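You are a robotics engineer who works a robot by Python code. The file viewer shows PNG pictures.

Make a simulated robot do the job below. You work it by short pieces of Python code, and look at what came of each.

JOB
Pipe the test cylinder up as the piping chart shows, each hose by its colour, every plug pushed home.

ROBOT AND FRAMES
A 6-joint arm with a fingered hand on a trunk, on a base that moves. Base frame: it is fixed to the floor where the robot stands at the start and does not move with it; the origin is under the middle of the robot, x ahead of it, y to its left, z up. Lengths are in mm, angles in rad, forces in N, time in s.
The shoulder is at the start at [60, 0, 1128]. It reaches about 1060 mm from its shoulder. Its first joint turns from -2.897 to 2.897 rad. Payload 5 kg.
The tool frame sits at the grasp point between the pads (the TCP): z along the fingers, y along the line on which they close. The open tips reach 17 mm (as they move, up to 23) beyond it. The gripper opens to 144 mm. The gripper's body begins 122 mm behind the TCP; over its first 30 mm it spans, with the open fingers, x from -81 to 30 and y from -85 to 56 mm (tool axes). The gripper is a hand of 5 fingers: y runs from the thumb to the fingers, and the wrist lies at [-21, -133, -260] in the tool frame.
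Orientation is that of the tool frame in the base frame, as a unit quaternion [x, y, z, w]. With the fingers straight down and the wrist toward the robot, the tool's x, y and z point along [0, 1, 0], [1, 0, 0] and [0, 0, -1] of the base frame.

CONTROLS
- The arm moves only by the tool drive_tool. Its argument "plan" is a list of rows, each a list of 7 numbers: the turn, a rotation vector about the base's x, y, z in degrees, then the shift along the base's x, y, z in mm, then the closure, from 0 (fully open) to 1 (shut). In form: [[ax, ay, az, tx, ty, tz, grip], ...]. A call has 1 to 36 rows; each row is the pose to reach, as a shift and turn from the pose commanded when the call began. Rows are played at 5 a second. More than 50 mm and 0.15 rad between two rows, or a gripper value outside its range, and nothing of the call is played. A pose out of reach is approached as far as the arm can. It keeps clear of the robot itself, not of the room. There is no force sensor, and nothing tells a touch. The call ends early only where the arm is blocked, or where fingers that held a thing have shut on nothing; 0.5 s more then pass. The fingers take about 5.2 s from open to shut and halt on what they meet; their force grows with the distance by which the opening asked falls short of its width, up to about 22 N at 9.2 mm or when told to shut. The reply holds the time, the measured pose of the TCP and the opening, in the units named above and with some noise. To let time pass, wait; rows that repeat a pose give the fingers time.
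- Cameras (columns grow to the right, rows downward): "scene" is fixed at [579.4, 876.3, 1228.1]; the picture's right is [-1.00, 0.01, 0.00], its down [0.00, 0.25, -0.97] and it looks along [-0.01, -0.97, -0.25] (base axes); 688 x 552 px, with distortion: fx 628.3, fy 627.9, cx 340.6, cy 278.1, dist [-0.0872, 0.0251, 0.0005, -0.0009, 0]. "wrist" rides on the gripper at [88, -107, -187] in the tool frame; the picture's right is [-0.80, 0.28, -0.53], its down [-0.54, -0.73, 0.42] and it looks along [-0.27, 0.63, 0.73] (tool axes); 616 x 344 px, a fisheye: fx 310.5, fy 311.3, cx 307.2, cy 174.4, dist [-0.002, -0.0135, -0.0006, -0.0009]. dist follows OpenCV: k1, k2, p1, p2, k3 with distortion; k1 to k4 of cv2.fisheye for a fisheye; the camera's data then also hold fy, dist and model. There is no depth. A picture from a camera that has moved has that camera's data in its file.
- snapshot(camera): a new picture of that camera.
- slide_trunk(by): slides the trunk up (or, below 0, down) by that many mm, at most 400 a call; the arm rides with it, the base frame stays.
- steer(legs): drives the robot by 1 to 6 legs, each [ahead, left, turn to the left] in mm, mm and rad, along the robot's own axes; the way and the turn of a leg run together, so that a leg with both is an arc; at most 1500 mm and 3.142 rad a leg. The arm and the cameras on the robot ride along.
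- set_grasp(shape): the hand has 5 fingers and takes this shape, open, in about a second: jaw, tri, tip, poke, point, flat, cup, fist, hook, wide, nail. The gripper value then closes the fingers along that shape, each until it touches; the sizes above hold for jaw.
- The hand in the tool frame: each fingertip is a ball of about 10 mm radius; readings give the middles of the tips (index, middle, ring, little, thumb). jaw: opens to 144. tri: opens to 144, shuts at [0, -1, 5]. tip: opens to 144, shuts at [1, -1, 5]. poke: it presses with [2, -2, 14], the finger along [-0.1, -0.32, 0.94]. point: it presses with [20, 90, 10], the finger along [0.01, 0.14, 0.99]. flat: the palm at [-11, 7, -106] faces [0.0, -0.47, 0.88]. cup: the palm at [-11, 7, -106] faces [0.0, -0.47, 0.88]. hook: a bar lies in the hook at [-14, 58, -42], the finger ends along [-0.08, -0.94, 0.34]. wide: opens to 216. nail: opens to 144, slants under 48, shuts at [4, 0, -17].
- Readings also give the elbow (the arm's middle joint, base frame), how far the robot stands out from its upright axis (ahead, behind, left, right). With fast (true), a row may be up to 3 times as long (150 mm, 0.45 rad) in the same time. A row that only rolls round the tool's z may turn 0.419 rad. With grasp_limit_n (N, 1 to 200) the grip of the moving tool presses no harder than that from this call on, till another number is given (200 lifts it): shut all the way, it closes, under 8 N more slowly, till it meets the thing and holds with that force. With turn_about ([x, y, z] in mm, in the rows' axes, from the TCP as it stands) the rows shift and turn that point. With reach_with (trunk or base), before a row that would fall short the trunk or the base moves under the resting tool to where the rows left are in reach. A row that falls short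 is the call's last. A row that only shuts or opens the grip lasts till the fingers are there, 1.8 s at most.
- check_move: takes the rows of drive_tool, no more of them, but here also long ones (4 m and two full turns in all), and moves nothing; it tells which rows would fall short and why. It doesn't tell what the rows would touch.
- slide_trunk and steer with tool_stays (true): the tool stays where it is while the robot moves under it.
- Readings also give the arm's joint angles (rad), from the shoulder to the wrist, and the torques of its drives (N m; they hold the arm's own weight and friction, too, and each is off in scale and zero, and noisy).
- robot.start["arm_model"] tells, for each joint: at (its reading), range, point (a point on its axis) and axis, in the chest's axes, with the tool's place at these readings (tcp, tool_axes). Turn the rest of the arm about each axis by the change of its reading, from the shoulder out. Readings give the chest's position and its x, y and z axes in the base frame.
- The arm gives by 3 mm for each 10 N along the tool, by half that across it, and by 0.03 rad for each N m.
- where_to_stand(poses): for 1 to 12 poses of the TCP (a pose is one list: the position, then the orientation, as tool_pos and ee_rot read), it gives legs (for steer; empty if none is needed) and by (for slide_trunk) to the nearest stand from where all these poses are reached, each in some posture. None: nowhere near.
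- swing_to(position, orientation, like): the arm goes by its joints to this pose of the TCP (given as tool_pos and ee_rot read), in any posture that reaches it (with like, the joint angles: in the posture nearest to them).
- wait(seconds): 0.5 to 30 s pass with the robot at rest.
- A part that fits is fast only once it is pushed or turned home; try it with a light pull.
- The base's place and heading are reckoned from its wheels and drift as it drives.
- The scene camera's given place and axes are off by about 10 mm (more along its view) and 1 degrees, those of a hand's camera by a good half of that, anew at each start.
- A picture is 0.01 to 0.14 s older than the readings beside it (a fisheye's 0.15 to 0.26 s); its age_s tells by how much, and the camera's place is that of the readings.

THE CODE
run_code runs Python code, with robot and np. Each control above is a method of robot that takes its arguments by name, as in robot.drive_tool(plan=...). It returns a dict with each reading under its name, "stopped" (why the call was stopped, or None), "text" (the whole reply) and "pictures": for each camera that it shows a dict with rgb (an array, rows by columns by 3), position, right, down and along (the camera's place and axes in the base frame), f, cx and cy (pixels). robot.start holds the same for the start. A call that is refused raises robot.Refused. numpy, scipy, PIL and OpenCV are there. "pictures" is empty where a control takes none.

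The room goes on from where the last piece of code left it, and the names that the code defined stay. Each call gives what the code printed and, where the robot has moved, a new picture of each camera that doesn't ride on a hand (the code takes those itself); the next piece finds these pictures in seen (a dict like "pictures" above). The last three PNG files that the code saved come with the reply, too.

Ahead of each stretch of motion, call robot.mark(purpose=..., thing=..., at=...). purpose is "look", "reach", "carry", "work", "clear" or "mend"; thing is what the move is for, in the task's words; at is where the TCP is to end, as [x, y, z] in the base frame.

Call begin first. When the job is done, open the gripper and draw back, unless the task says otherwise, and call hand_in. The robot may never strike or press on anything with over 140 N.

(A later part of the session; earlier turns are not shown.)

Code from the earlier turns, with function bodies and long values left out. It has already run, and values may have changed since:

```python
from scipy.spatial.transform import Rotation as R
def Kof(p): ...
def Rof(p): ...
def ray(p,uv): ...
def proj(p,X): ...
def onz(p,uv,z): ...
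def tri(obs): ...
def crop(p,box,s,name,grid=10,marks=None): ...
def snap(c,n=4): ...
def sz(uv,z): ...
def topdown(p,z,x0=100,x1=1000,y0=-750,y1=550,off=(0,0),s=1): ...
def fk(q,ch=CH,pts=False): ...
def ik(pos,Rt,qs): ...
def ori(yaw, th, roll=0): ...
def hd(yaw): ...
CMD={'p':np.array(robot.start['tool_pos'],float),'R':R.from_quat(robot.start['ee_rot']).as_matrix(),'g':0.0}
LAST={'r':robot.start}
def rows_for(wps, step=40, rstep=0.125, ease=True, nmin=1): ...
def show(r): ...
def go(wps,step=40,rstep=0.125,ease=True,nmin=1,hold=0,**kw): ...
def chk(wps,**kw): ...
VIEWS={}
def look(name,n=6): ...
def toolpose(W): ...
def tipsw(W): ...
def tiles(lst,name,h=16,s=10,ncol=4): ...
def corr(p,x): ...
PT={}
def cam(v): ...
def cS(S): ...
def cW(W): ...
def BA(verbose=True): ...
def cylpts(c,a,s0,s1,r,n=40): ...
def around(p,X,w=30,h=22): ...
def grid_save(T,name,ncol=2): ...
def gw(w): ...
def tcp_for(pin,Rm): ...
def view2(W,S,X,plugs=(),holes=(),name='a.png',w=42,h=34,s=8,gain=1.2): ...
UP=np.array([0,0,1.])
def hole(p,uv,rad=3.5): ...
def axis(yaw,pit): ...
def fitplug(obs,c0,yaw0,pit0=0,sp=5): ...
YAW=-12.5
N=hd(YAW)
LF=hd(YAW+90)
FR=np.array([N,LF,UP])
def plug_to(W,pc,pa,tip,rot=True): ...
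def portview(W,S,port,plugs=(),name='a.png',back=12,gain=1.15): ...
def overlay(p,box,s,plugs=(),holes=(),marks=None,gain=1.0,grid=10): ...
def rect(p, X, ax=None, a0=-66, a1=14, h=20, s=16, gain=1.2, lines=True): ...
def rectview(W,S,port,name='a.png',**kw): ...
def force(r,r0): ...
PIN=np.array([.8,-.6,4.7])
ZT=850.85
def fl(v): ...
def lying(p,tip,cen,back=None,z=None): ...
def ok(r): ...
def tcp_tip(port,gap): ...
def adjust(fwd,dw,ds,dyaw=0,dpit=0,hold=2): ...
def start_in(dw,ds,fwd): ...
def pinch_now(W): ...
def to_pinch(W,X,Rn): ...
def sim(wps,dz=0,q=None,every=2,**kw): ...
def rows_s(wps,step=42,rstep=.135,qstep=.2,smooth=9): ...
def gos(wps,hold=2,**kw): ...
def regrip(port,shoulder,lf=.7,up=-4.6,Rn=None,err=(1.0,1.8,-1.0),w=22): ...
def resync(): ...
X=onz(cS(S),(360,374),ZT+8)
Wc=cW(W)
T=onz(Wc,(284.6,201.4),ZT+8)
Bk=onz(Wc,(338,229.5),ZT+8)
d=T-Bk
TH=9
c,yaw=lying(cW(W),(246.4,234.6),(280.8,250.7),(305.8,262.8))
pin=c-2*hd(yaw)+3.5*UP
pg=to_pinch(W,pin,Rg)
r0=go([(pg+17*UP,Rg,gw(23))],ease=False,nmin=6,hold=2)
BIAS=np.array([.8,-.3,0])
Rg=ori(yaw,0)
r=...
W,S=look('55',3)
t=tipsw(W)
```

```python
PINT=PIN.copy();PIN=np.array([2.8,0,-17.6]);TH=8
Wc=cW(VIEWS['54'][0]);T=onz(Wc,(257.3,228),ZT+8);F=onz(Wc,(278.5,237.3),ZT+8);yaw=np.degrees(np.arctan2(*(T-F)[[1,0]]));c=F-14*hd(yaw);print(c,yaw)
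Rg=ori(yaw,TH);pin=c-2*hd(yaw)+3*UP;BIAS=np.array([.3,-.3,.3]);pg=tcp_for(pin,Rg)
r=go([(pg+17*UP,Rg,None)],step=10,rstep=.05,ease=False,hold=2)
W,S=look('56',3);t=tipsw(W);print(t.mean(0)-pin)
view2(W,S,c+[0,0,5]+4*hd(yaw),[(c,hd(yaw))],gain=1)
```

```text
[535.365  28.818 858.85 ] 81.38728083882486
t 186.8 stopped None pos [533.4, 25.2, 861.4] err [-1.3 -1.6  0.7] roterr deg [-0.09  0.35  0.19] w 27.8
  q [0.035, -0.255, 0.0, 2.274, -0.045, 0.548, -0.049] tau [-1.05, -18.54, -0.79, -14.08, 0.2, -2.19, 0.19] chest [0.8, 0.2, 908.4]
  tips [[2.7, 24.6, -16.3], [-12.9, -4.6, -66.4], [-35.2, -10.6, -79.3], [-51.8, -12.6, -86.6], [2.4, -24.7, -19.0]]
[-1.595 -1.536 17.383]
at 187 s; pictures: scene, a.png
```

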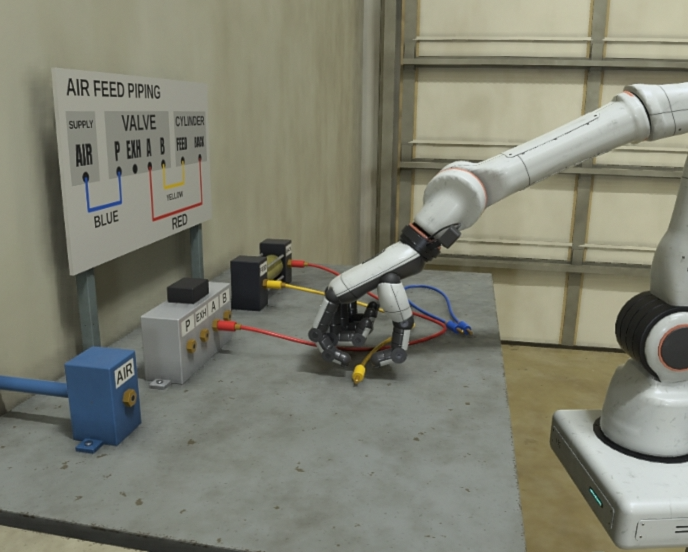

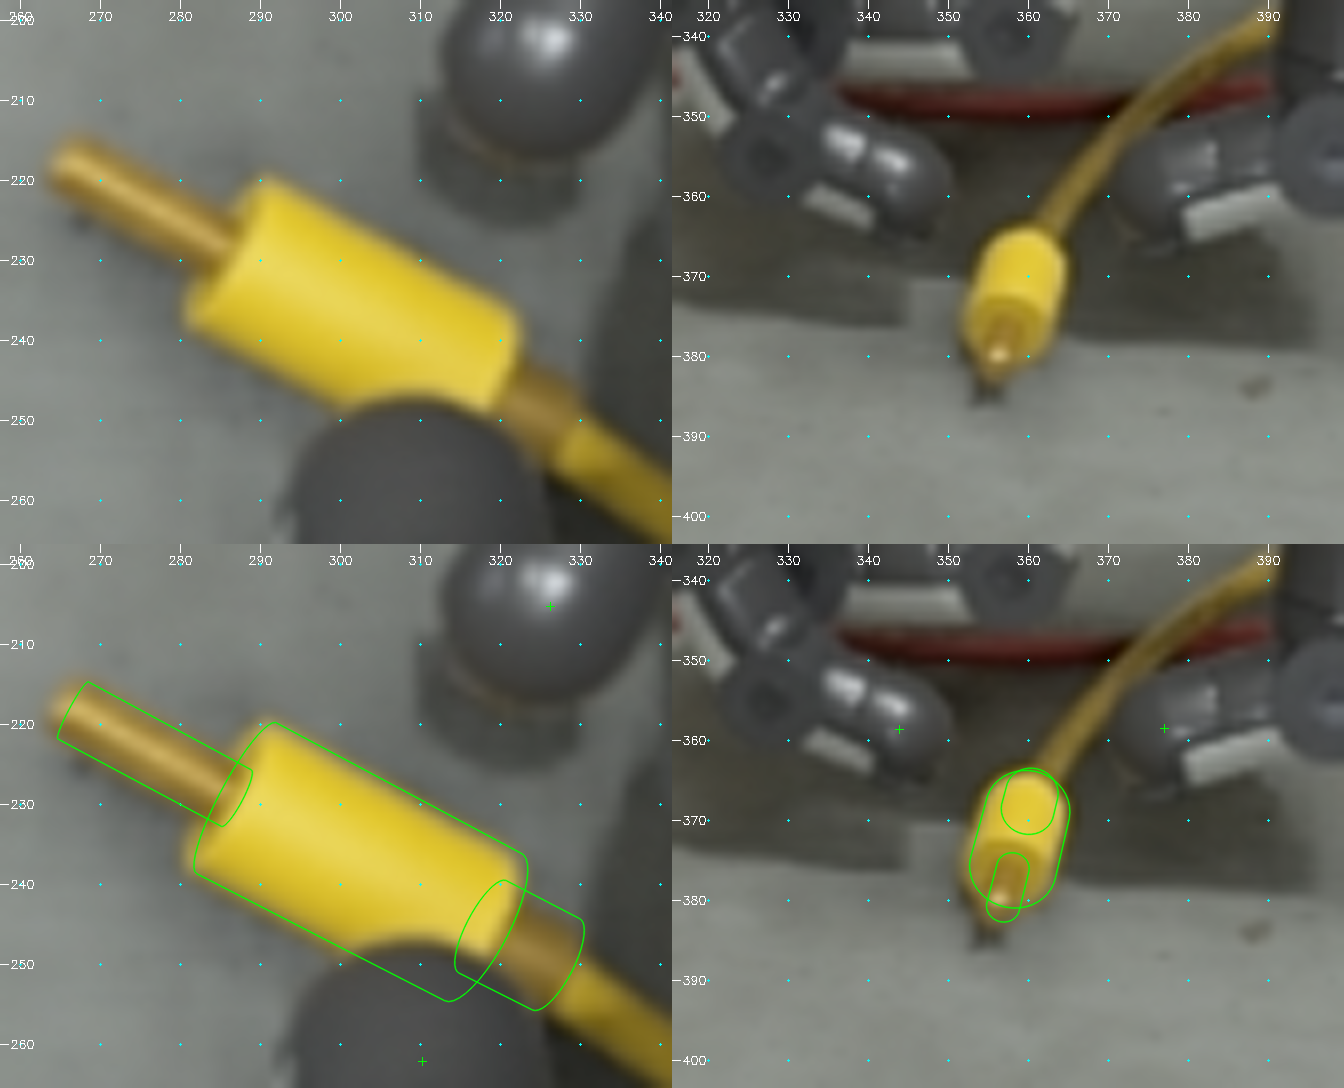

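```python
r0=LAST['r'];pg=to_pinch(W,pin+.5*hd(yaw)-1.0*UP,Rg)
r=go([(pg+10*UP,None,None),(pg,None,None)],step=6,ease=False,hold=1);Fz=force(r,r0);print('F',Fz,tipsw({'r':r})-c)
if Fz[2]>-1.2:
    r=go([(pg-1.5*UP,None,None)],ease=False,hold=1);print('F',force(r,r0),tipsw({'r':r})-c)
r=go([(CMD['p'],None,1.0)],hold=3);print('F',force(r,r0),tipsw({'r':r})-c)
W,S=look('57',2);view2(W,S,c+[0,0,5]+4*hd(yaw),[(c,hd(yaw))],gain=1.2)
```

```text
t 187.9 stopped None pos [537.6, 28.7, 843.6] err [1.2 0.1 1.2] roterr deg [-0.09  0.35  0.19] w 27.9
  q [0.028, -0.227, 0.0, 2.297, -0.033, 0.485, -0.028] tau [-0.33, -18.4, -0.62, -13.17, 0.24, -2.0, 0.21] chest [0.8, 0.1, 908.5]
  tips [[2.7, 24.6, -16.3], [-12.9, -4.6, -66.4], [-35.2, -10.6, -79.3], [-51.8, -12.6, -86.6], [2.4, -24.7, -19.0]]
F [-0.4 -0.5 -1.1] [[ 26.73   -3.295   1.122]
 [-22.119   3.268   4.044]]
t 188.4 stopped None pos [537.3, 28.8, 843.5] err [0.9 0.2 2.6] roterr deg [-0.17  0.28  0.09] w 28.3
  q [0.026, -0.229, 0.0, 2.3, -0.033, 0.483, -0.026] tau [-0.81, -17.22, -0.82, -12.11, 0.25, -1.68, 0.1] chest [0.8, 0.1, 908.5]
  tips [[2.7, 24.6, -16.3], [-12.9, -4.6, -66.4], [-35.2, -10.6, -79.3], [-51.8, -12.6, -86.6], [2.4, -24.7, -19.0]]
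F [-0.9  0.  -2.9] [[ 26.405  -3.211   1.056]
 [-22.437   3.434   3.91 ]]
t 190.7 stopped None pos [536.3, 26.3, 842.6] err [-0.1 -2.3  1.7] roterr deg [-0.09  0.36  0.1 ] w 10.1
  q [0.03, -0.227, 0.0, 2.3, -0.031, 0.483, -0.028] tau [-0.97, -16.7, -0.82, -13.09, 0.27, -1.85, 0.11] chest [0.7, 0.1, 908.4]
  tips [[6.1, 14.5, -15.6], [-12.2, -4.0, -82.0], [-36.2, -7.8, -92.3], [-51.8, -8.3, -100.1], [2.8, -16.3, -18.9]]
F [-0.9  0.1 -1.3] [[ 15.95   -0.813  -0.049]
 [-15.044   0.065   2.952]]
at 191 s; pictures: scene, a.png
```

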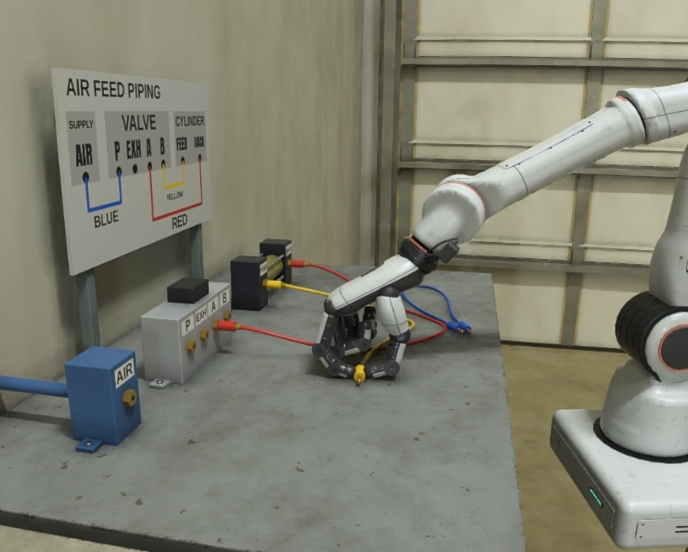

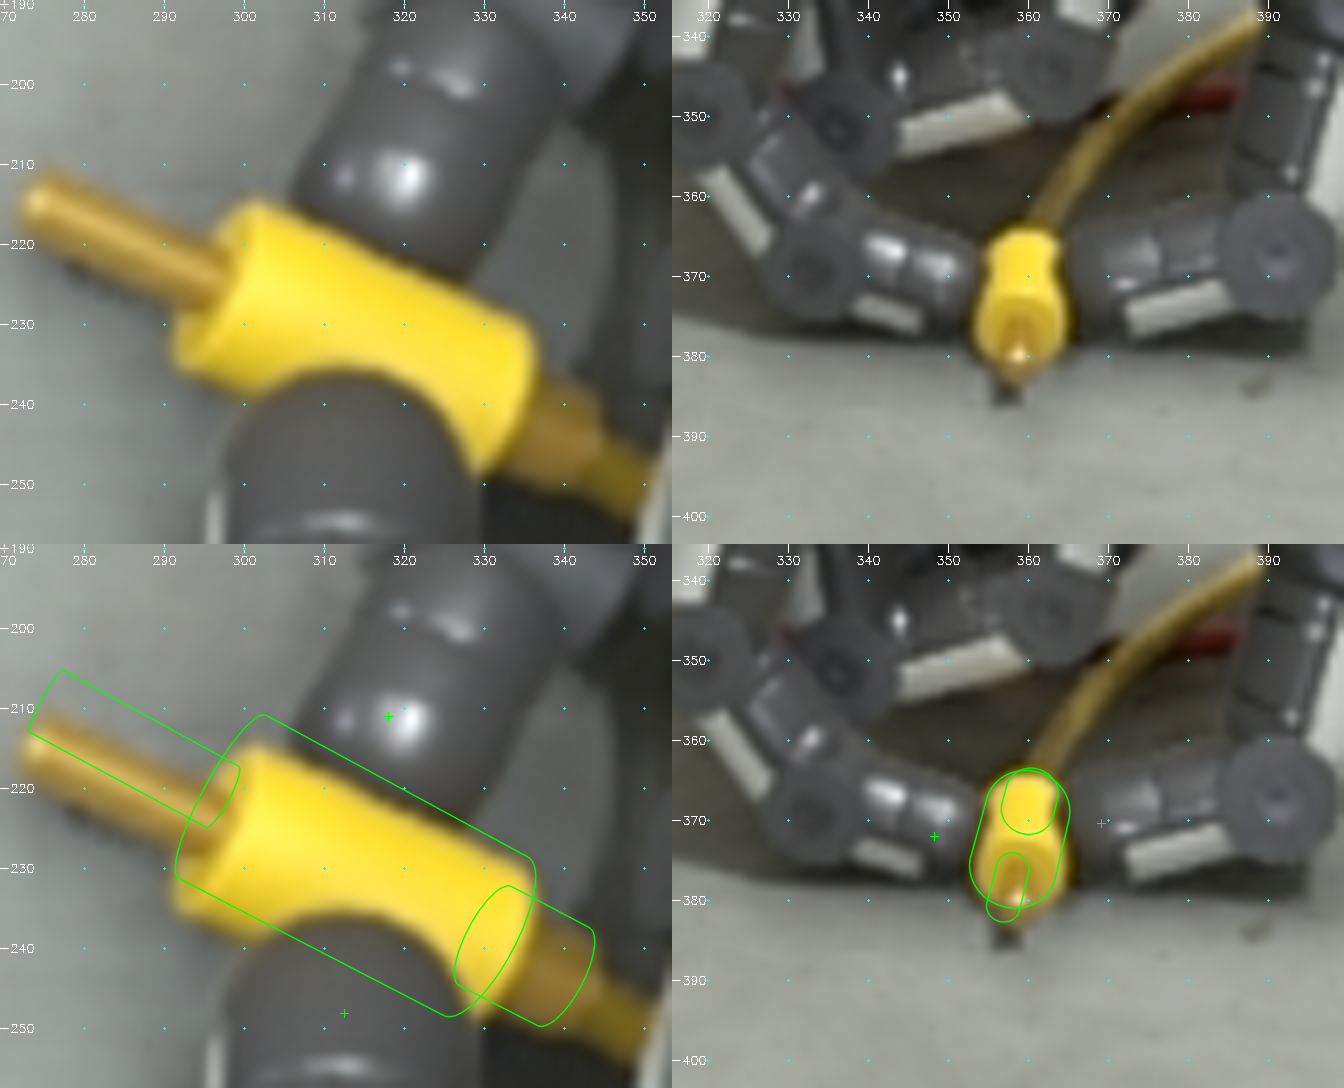

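```python
c,yaw=lying(cW(W),(273.3,214.6),(314,232.3),(342.5,246))
def inhand(W,c,a):
    p,Rm=toolpose(W);return Rm.T@(c+31.5*a-p),Rm.T@a
def pose_for(tipT,aT,tip,yaw,roll):
    # keep the hand as at the pick (tool y level), then roll about the plug's axis
    yT=np.array([0,1.,0]);yT=yT-aT*(aT@yT);yT/=np.linalg.norm(yT);a=hd(yaw);y=hd(yaw-90)
    Rm=R.from_rotvec(a*np.radians(roll)).as_matrix()@np.array([a,y,np.cross(a,y)]).T@np.array([aT,yT,np.cross(aT,yT)])
    return np.array(tip,float)-Rm@tipT-BIAS,Rm
tipT,aT=inhand(W,c,hd(yaw));print(tipT,aT)
p1,R1=pose_for(tipT,aT,PT['b']-16*N,YAW,24)
robot.mark(purpose='carry',thing='second plug of the yellow hose to valve port B',at=fl(p1+28*N))
r=go([(CMD['p']+22*UP,None,None)],step=8,ease=False)
if r['stopped']: resync()
else:
    pa_,Ra=pose_for(tipT,aT,(575,35,930),62,10);pb_,Rb=pose_for(tipT,aT,(660,-70,950),12,22)
    r=gos([(pa_,Ra,None),(pb_,Rb,None),(p1-22*N+16*UP,R1,None),(p1,R1,None)],step=26,rstep=.11)
    if r['stopped']: resync()
W,S=look('58',3);M=rectview(W,S,'b',a0=-76,a1=12,s=14,gain=1.2);crop(W,(0,0,616,344),2,'b.png',0)
```

```text
centre [533.637  28.502 858.85 ] yaw 85.20617966509211 tip dist 31.453316897351673 len 55.42643800284387
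[ 35.123  -5.099 -11.524] [ 0.988 -0.065  0.137]
t 191.8 stopped None pos [535.9, 26.3, 862.3] err [-0.5 -2.3 -0.6] roterr deg [-0.09  0.36  0.1 ] w 9.8
  q [0.028, -0.25, 0.0, 2.265, -0.059, 0.55, -0.033] tau [-0.34, -17.84, -0.77, -14.74, 0.33, -2.11, 0.11] chest [0.9, 0.2, 908.4]
  tips [[6.1, 14.5, -15.6], [-11.9, -4.2, -83.0], [-36.0, -7.4, -92.9], [-51.8, -8.3, -100.1], [2.8, -16.3, -18.9]]
rows 20 ik err 0.0 qmin [-0.01 -0.25  0.    1.3  -0.73  0.54 -0.03] qmax [ 0.11  0.45  0.    2.27 -0.06  1.62  1.38] end [ 0.11  0.45  0.    1.3  -0.73  1.61  1.38]
t 197.0 stopped None pos [700.5, -96.2, 885.5] err [ 1.6 -1.6  1.1] roterr deg [ 0.02 -0.25  0.29] w 9.5
  q [0.108, 0.447, 0.0, 1.306, -0.726, 1.606, 1.374] tau [-0.47, -40.67, -0.92, -13.38, -0.67, -0.79, 0.11] chest [1.8, -0.6, 907.4]
  tips [[4.3, 14.2, -15.4], [-11.9, -4.2, -83.0], [-35.5, -5.7, -92.6], [-51.8, -8.3, -100.1], [4.6, -16.5, -18.1]]
up dirs (N,LF,UP): [array([ 0.  , -1.  ,  0.09]), array([ 0.  , -0.33,  0.94])]
at 197 s; pictures: scene, a.png, b.png
```

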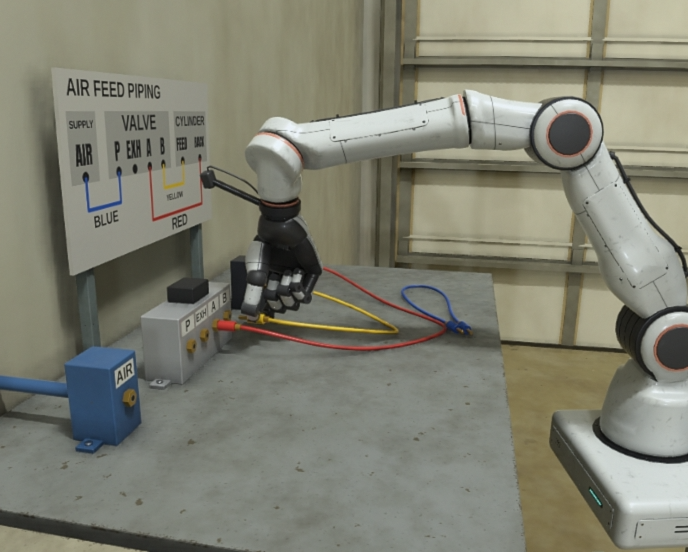

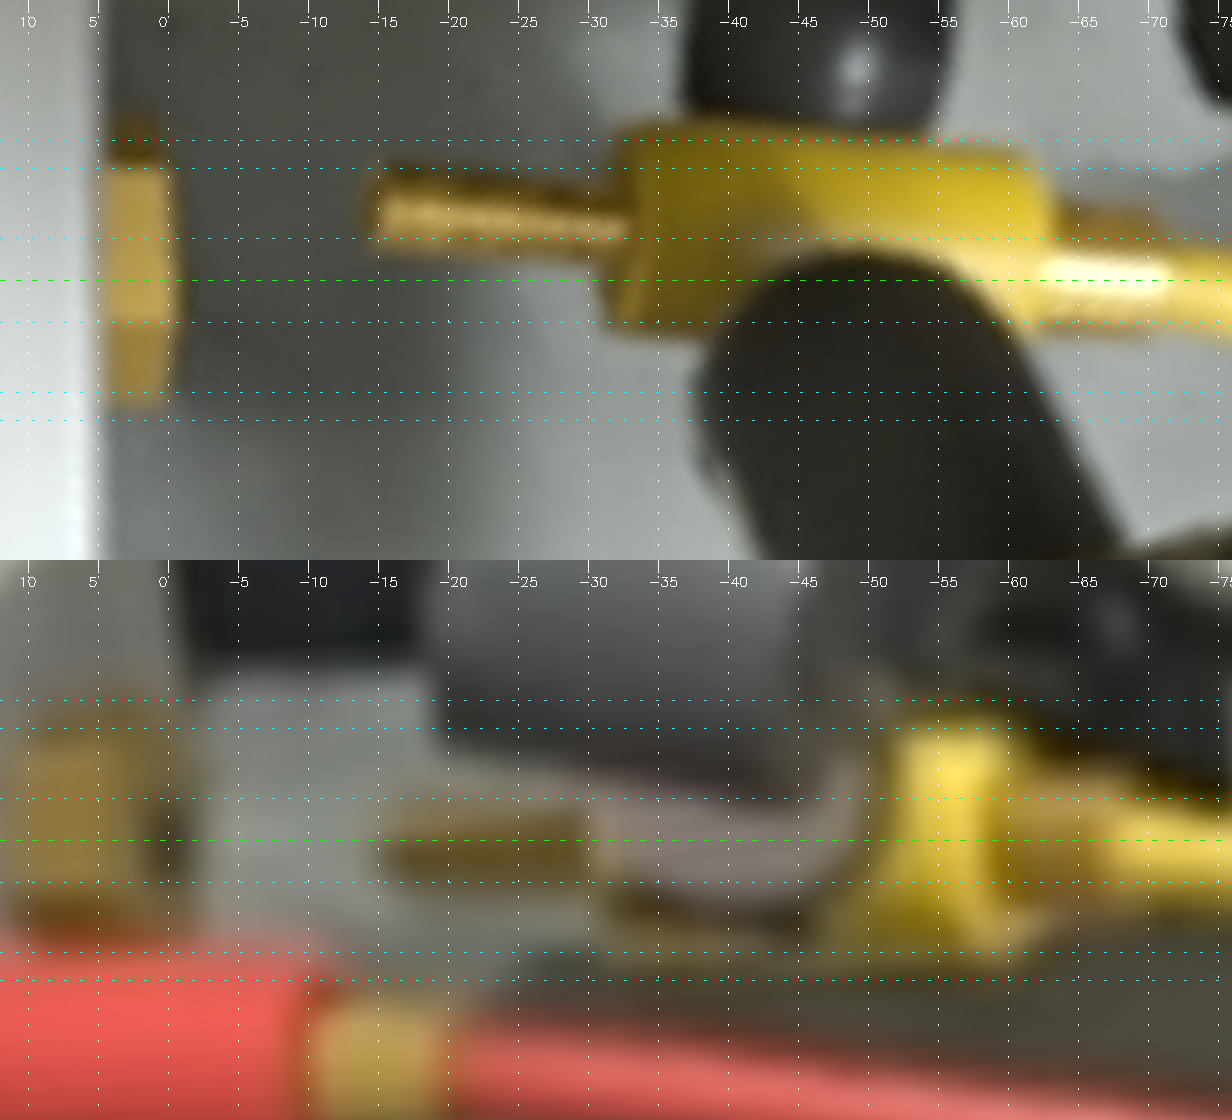

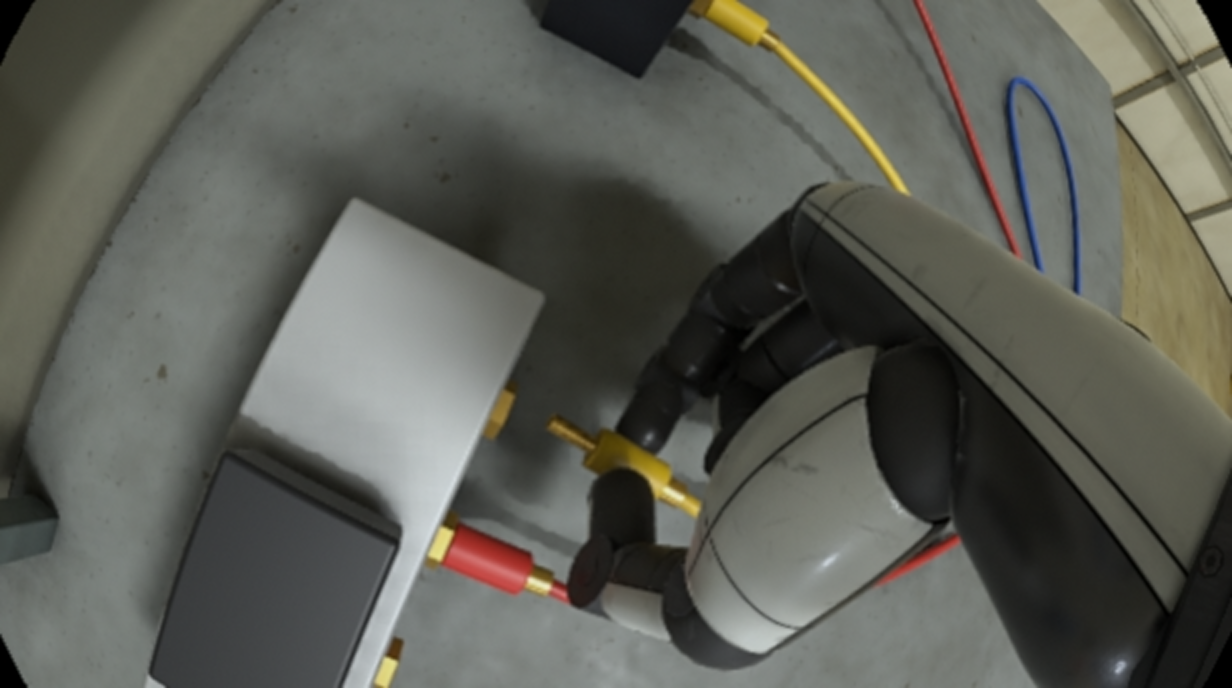

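```python
OFFT=np.array([-32.9,8.2,-12.8])
r=adjust(9,-3.8,.25,dyaw=4.9,dpit=2.2)
W,S=look('59',3);M=rectview(W,S,'b',gain=1.5)
```

```text
LF,UP [3.975 1.669]
t 198.3 stopped None pos [708.8, -97.5, 886.0] err [ 1.  -2.1  1.2] roterr deg [ 0.3  -0.11  0.18] w 9.6
  q [0.117, 0.436, 0.0, 1.325, -0.686, 1.522, 1.328] tau [-0.58, -41.57, -0.57, -13.89, -0.55, -1.02, 0.18] chest [1.8, -0.6, 907.4]
  tips [[4.3, 14.2, -15.4], [-11.9, -4.2, -83.0], [-35.5, -5.7, -92.6], [-51.8, -8.3, -100.1], [4.5, -16.1, -17.9]]
up dirs (N,LF,UP): [array([ 0.  , -0.99,  0.12]), array([ 0.  , -0.33,  0.94])]
at 199 s; pictures: scene, a.png
```

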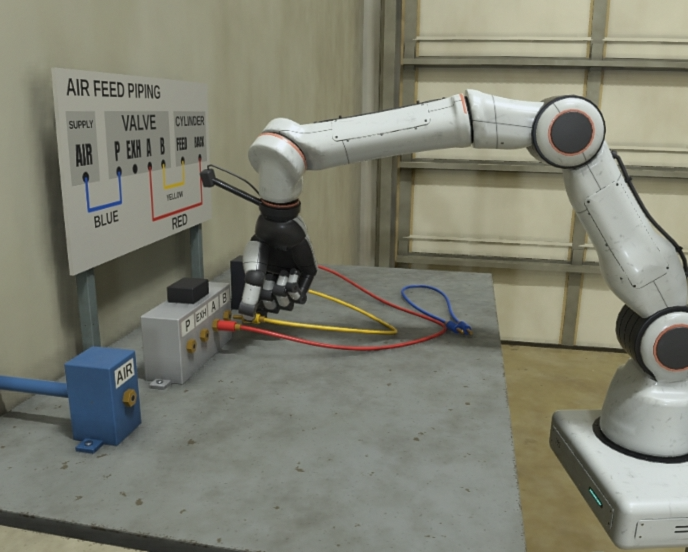

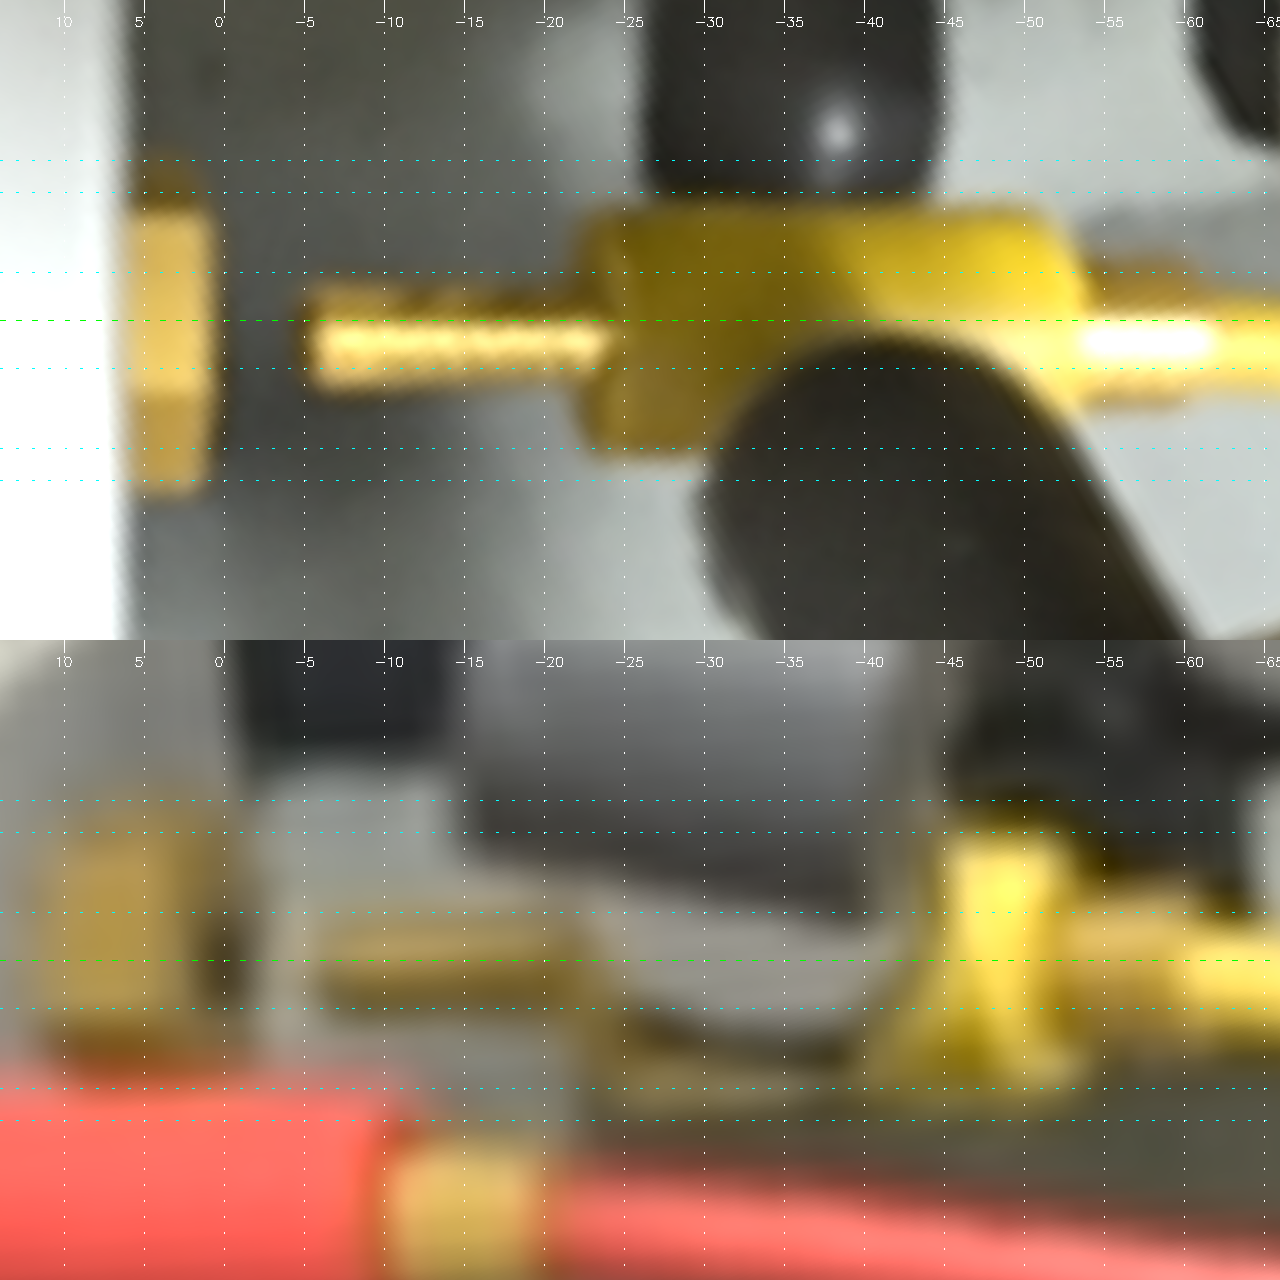

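```python
r0=LAST['r']
robot.mark(purpose='work',thing='push the yellow plug home in valve port B',at=fl(np.array(r0['tool_pos'])+18*N))
r=start_in(.6,-.1,19);print('F',force(r,r0))
W,S=look('60',3);M=rectview(W,S,'b',gain=1.5);print((tipsw(W)-PT['b'])@FR.T)
```

```text
LF,UP [-0.647 -0.334]
t 200.5 stopped None pos [726.5, -100.8, 884.9] err [ 0.2 -0.7  0.4] roterr deg [ 0.32 -0.06 -0.04] w 10.0
  q [0.12, 0.494, 0.0, 1.243, -0.696, 1.553, 1.309] tau [-0.94, -42.47, -0.88, -14.58, -0.44, -1.81, 0.28] chest [1.5, -0.6, 907.4]
  tips [[4.3, 14.2, -15.4], [-11.9, -4.2, -83.0], [-35.5, -5.7, -92.6], [-51.8, -8.3, -100.1], [2.4, -15.8, -19.1]]
F [ 4.1  0.8 -1.1]
up dirs (N,LF,UP): [array([-0.  , -0.99,  0.12]), array([ 0.  , -0.33,  0.94])]
[[-18.981 -15.325  -7.245]
 [-22.214  10.514   8.222]]
at 201 s; pictures: scene, a.png
```

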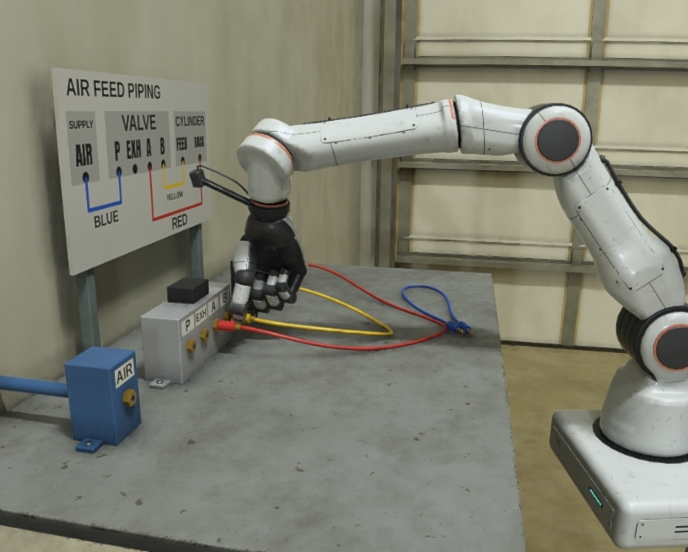

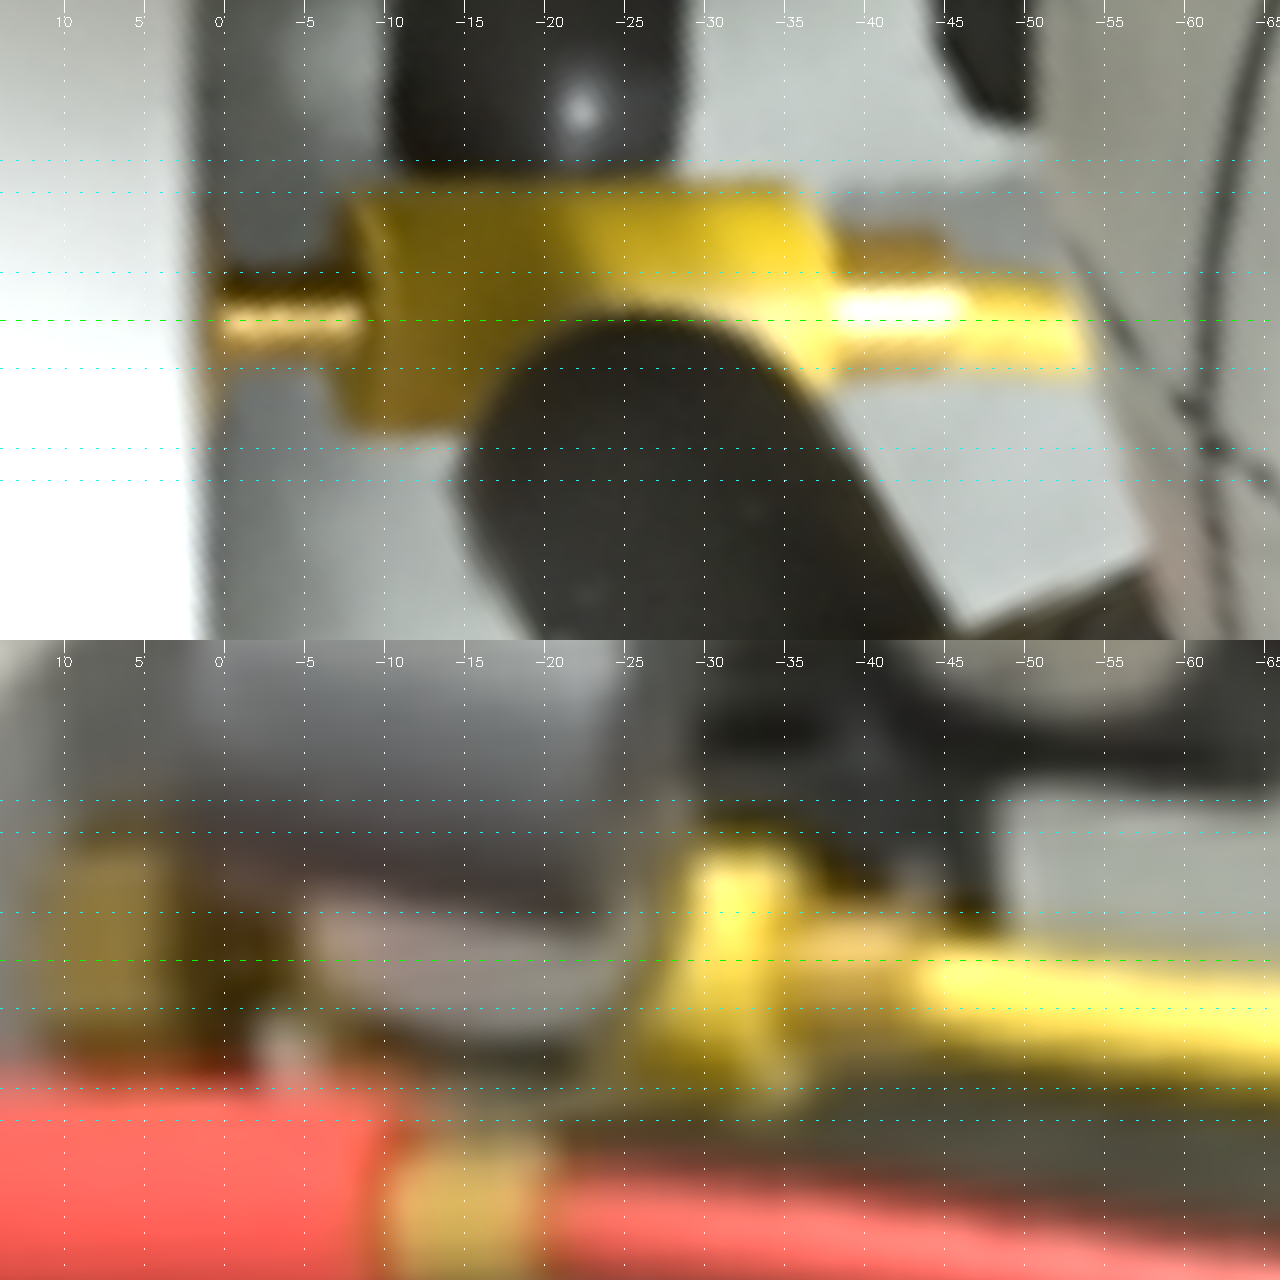

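```python
def regrip_rel(back,deeper=1.5,dyaw=-8,dth=5,w=23):
    Rc=CMD['R'];dn=Rc[:,2]-N*(Rc[:,2]@N);dn/=np.linalg.norm(dn);y=np.cross(dn,N)
    Rn=(R.from_rotvec(-dn*np.radians(dyaw))*R.from_rotvec(y*np.radians(dth))).as_matrix()@Rc
    P=np.array([4.3,-.9,-16.9]);pg=CMD['p']+Rc@P-back*N+deeper*dn-Rn@P
    go([(CMD['p']-1.5*N,None,gw(w))],hold=2)
    r=go([(pg,Rn,None)],step=8,rstep=.1,ease=False)
    print((tipsw({'r':r})-PT[PORT])@FR.T);return r
PORT='b'
r1=regrip_rel(24)
r=go([(CMD['p'],None,1.0)],hold=4);print('F',force(r,r1))
W,S=look('61',3);M=rectview(W,S,PORT,gain=1.5);print((tipsw(W)-PT[PORT])@FR.T)
```

```text
t 201.6 stopped None pos [726.8, -101.1, 885.0] err [ 2.  -1.3  0.5] roterr deg [ 0.42 -0.1   0.08] w 22.3
  q [0.119, 0.49, 0.0, 1.244, -0.696, 1.552, 1.309] tau [-0.48, -42.42, -1.0, -13.16, -0.63, -0.98, 0.12] chest [1.9, -0.6, 907.4]
  tips [[2.9, 23.0, -16.2], [-12.1, -5.6, -75.5], [-35.7, -9.1, -88.2], [-53.7, -9.6, -96.3], [2.9, -22.0, -18.0]]
t 202.7 stopped None pos [703.9, -96.9, 884.1] err [-0.4 -2.4  1. ] roterr deg [ 0.14 -0.03 -0.05] w 23.6
  q [0.094, 0.421, 0.0, 1.354, -0.724, 1.543, 1.52] tau [-0.4, -39.56, -0.98, -13.67, -0.8, -0.87, 0.09] chest [1.8, -0.5, 907.4]
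  tips [[3.0, 22.3, -16.1], [-12.1, -5.9, -66.9], [-34.7, -9.7, -78.0], [-51.9, -11.6, -88.7], [2.4, -22.7, -18.6]]
[[-47.577 -23.831 -10.707]
 [-43.679  16.169   9.701]]
t 205.0 stopped None pos [703.9, -95.5, 883.7] err [-0.4 -1.   0.6] roterr deg [ 0.19  0.21 -0.12] w 4.0
  q [0.094, 0.422, 0.0, 1.353, -0.724, 1.545, 1.518] tau [-0.91, -40.57, -0.79, -14.26, -0.6, -1.44, 0.21] chest [1.6, -0.6, 907.4]
  tips [[6.1, 10.6, -15.5], [-12.1, -4.7, -81.6], [-36.2, -7.8, -92.1], [-52.0, -8.3, -99.8], [3.6, -13.2, -19.1]]
F [ 3.   1.1 -0.7]
up dirs (N,LF,UP): [array([-0.  , -1.  ,  0.08]), array([ 0.  , -0.33,  0.94])]
[[-43.409 -12.217  -6.416]
 [-43.888   8.499   6.085]]
at 205 s; pictures: scene, a.png
```

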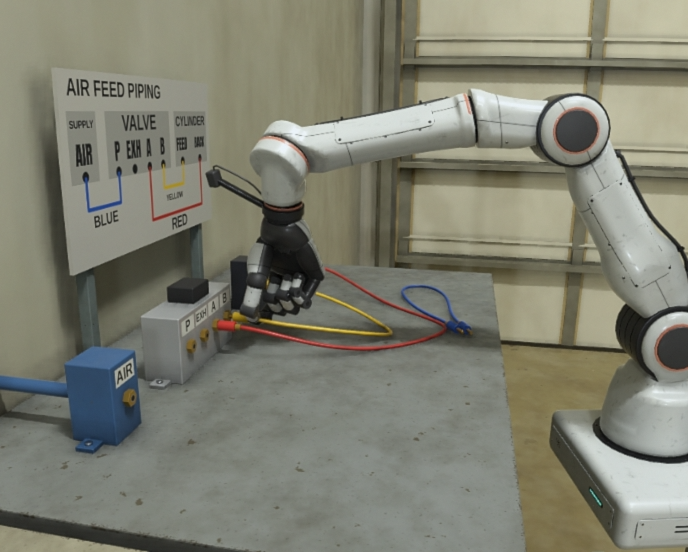

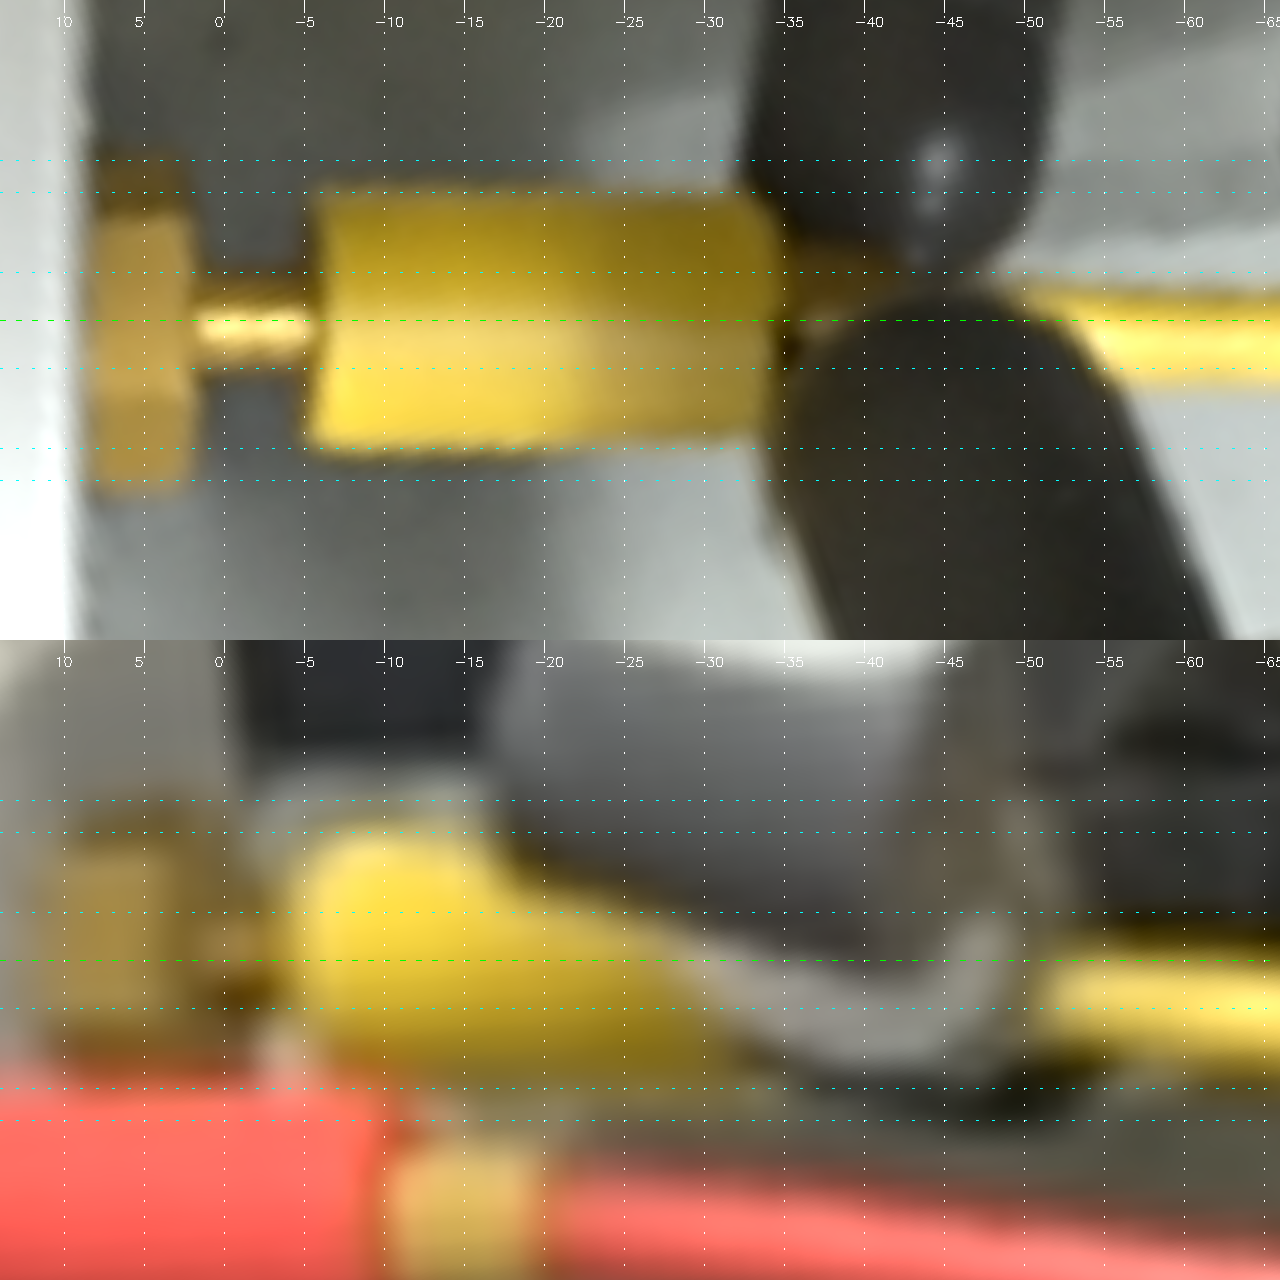

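```python
r=go([(CMD['p']+15*N+.5*LF+.4*UP,None,None)],step=3.1,ease=False,hold=1);print('F',force(r,r1))
W,S=look('62',2);M=rectview(W,S,PORT,gain=1.5);print((tipsw(W)-PT[PORT])@FR.T)
```

```text
t 206.4 stopped None pos [714.9, -98.3, 885.0] err [-4.2 -1.   1.5] roterr deg [ 0.23  0.07 -0.62] w 3.7
  q [0.096, 0.459, 0.0, 1.299, -0.731, 1.567, 1.508] tau [-1.02, -39.97, -0.84, -17.66, -0.6, -3.73, 0.55] chest [0.7, 0.7, 908.3]
  tips [[6.1, 10.6, -15.5], [-12.6, -3.0, -85.0], [-36.5, -5.8, -92.5], [-52.0, -8.3, -99.8], [-0.6, -13.1, -19.5]]
F [14.1  2.4 -1.3]
up dirs (N,LF,UP): [array([ 0.  , -1.  ,  0.08]), array([-0.  , -0.33,  0.94])]
[[-32.235 -12.592  -5.131]
 [-36.725   8.714   7.053]]
at 206 s; pictures: scene, a.png
```

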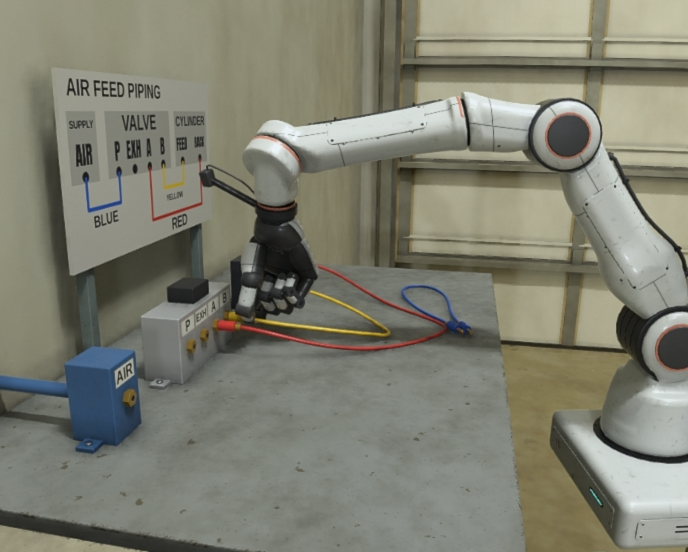

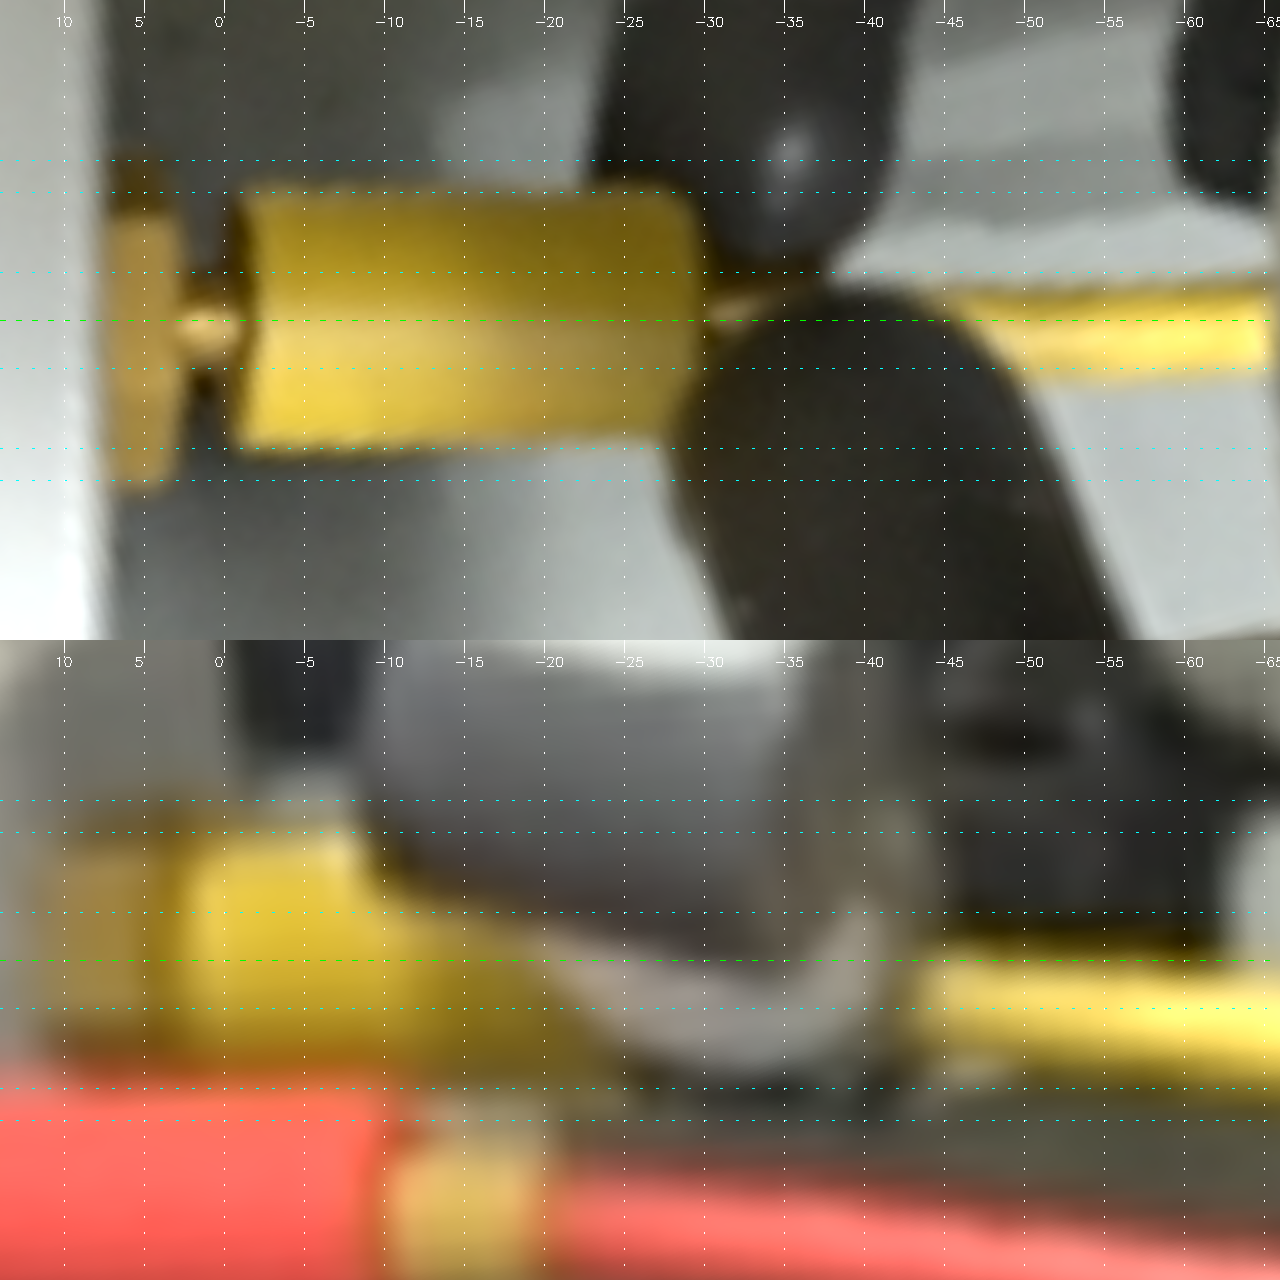

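```python
r=go([(CMD['p']+4.5*N,None,None)],step=2.5,ease=False,hold=2);print('F',force(r,r1))
W,S=look('63',2);M=rectview(W,S,PORT,gain=1.5,s=12)
```

```text
t 207.3 stopped None pos [716.3, -99.5, 884.7] err [-7.2 -1.2  1.2] roterr deg [ 0.32 -0.06 -0.63] w 3.9
  q [0.098, 0.466, 0.0, 1.292, -0.731, 1.569, 1.511] tau [-1.09, -40.47, -0.8, -19.49, -0.87, -5.74, 1.05] chest [0.6, 1.6, 908.1]
  tips [[6.1, 10.6, -15.5], [-12.6, -3.0, -85.0], [-36.5, -5.8, -92.5], [-52.0, -8.3, -99.8], [-0.6, -13.1, -19.5]]
F [24.2  2.7 -4. ]
up dirs (N,LF,UP): [array([-0.  , -1.  ,  0.07]), array([-0.  , -0.33,  0.94])]
at 207 s; pictures: scene, a.png
```

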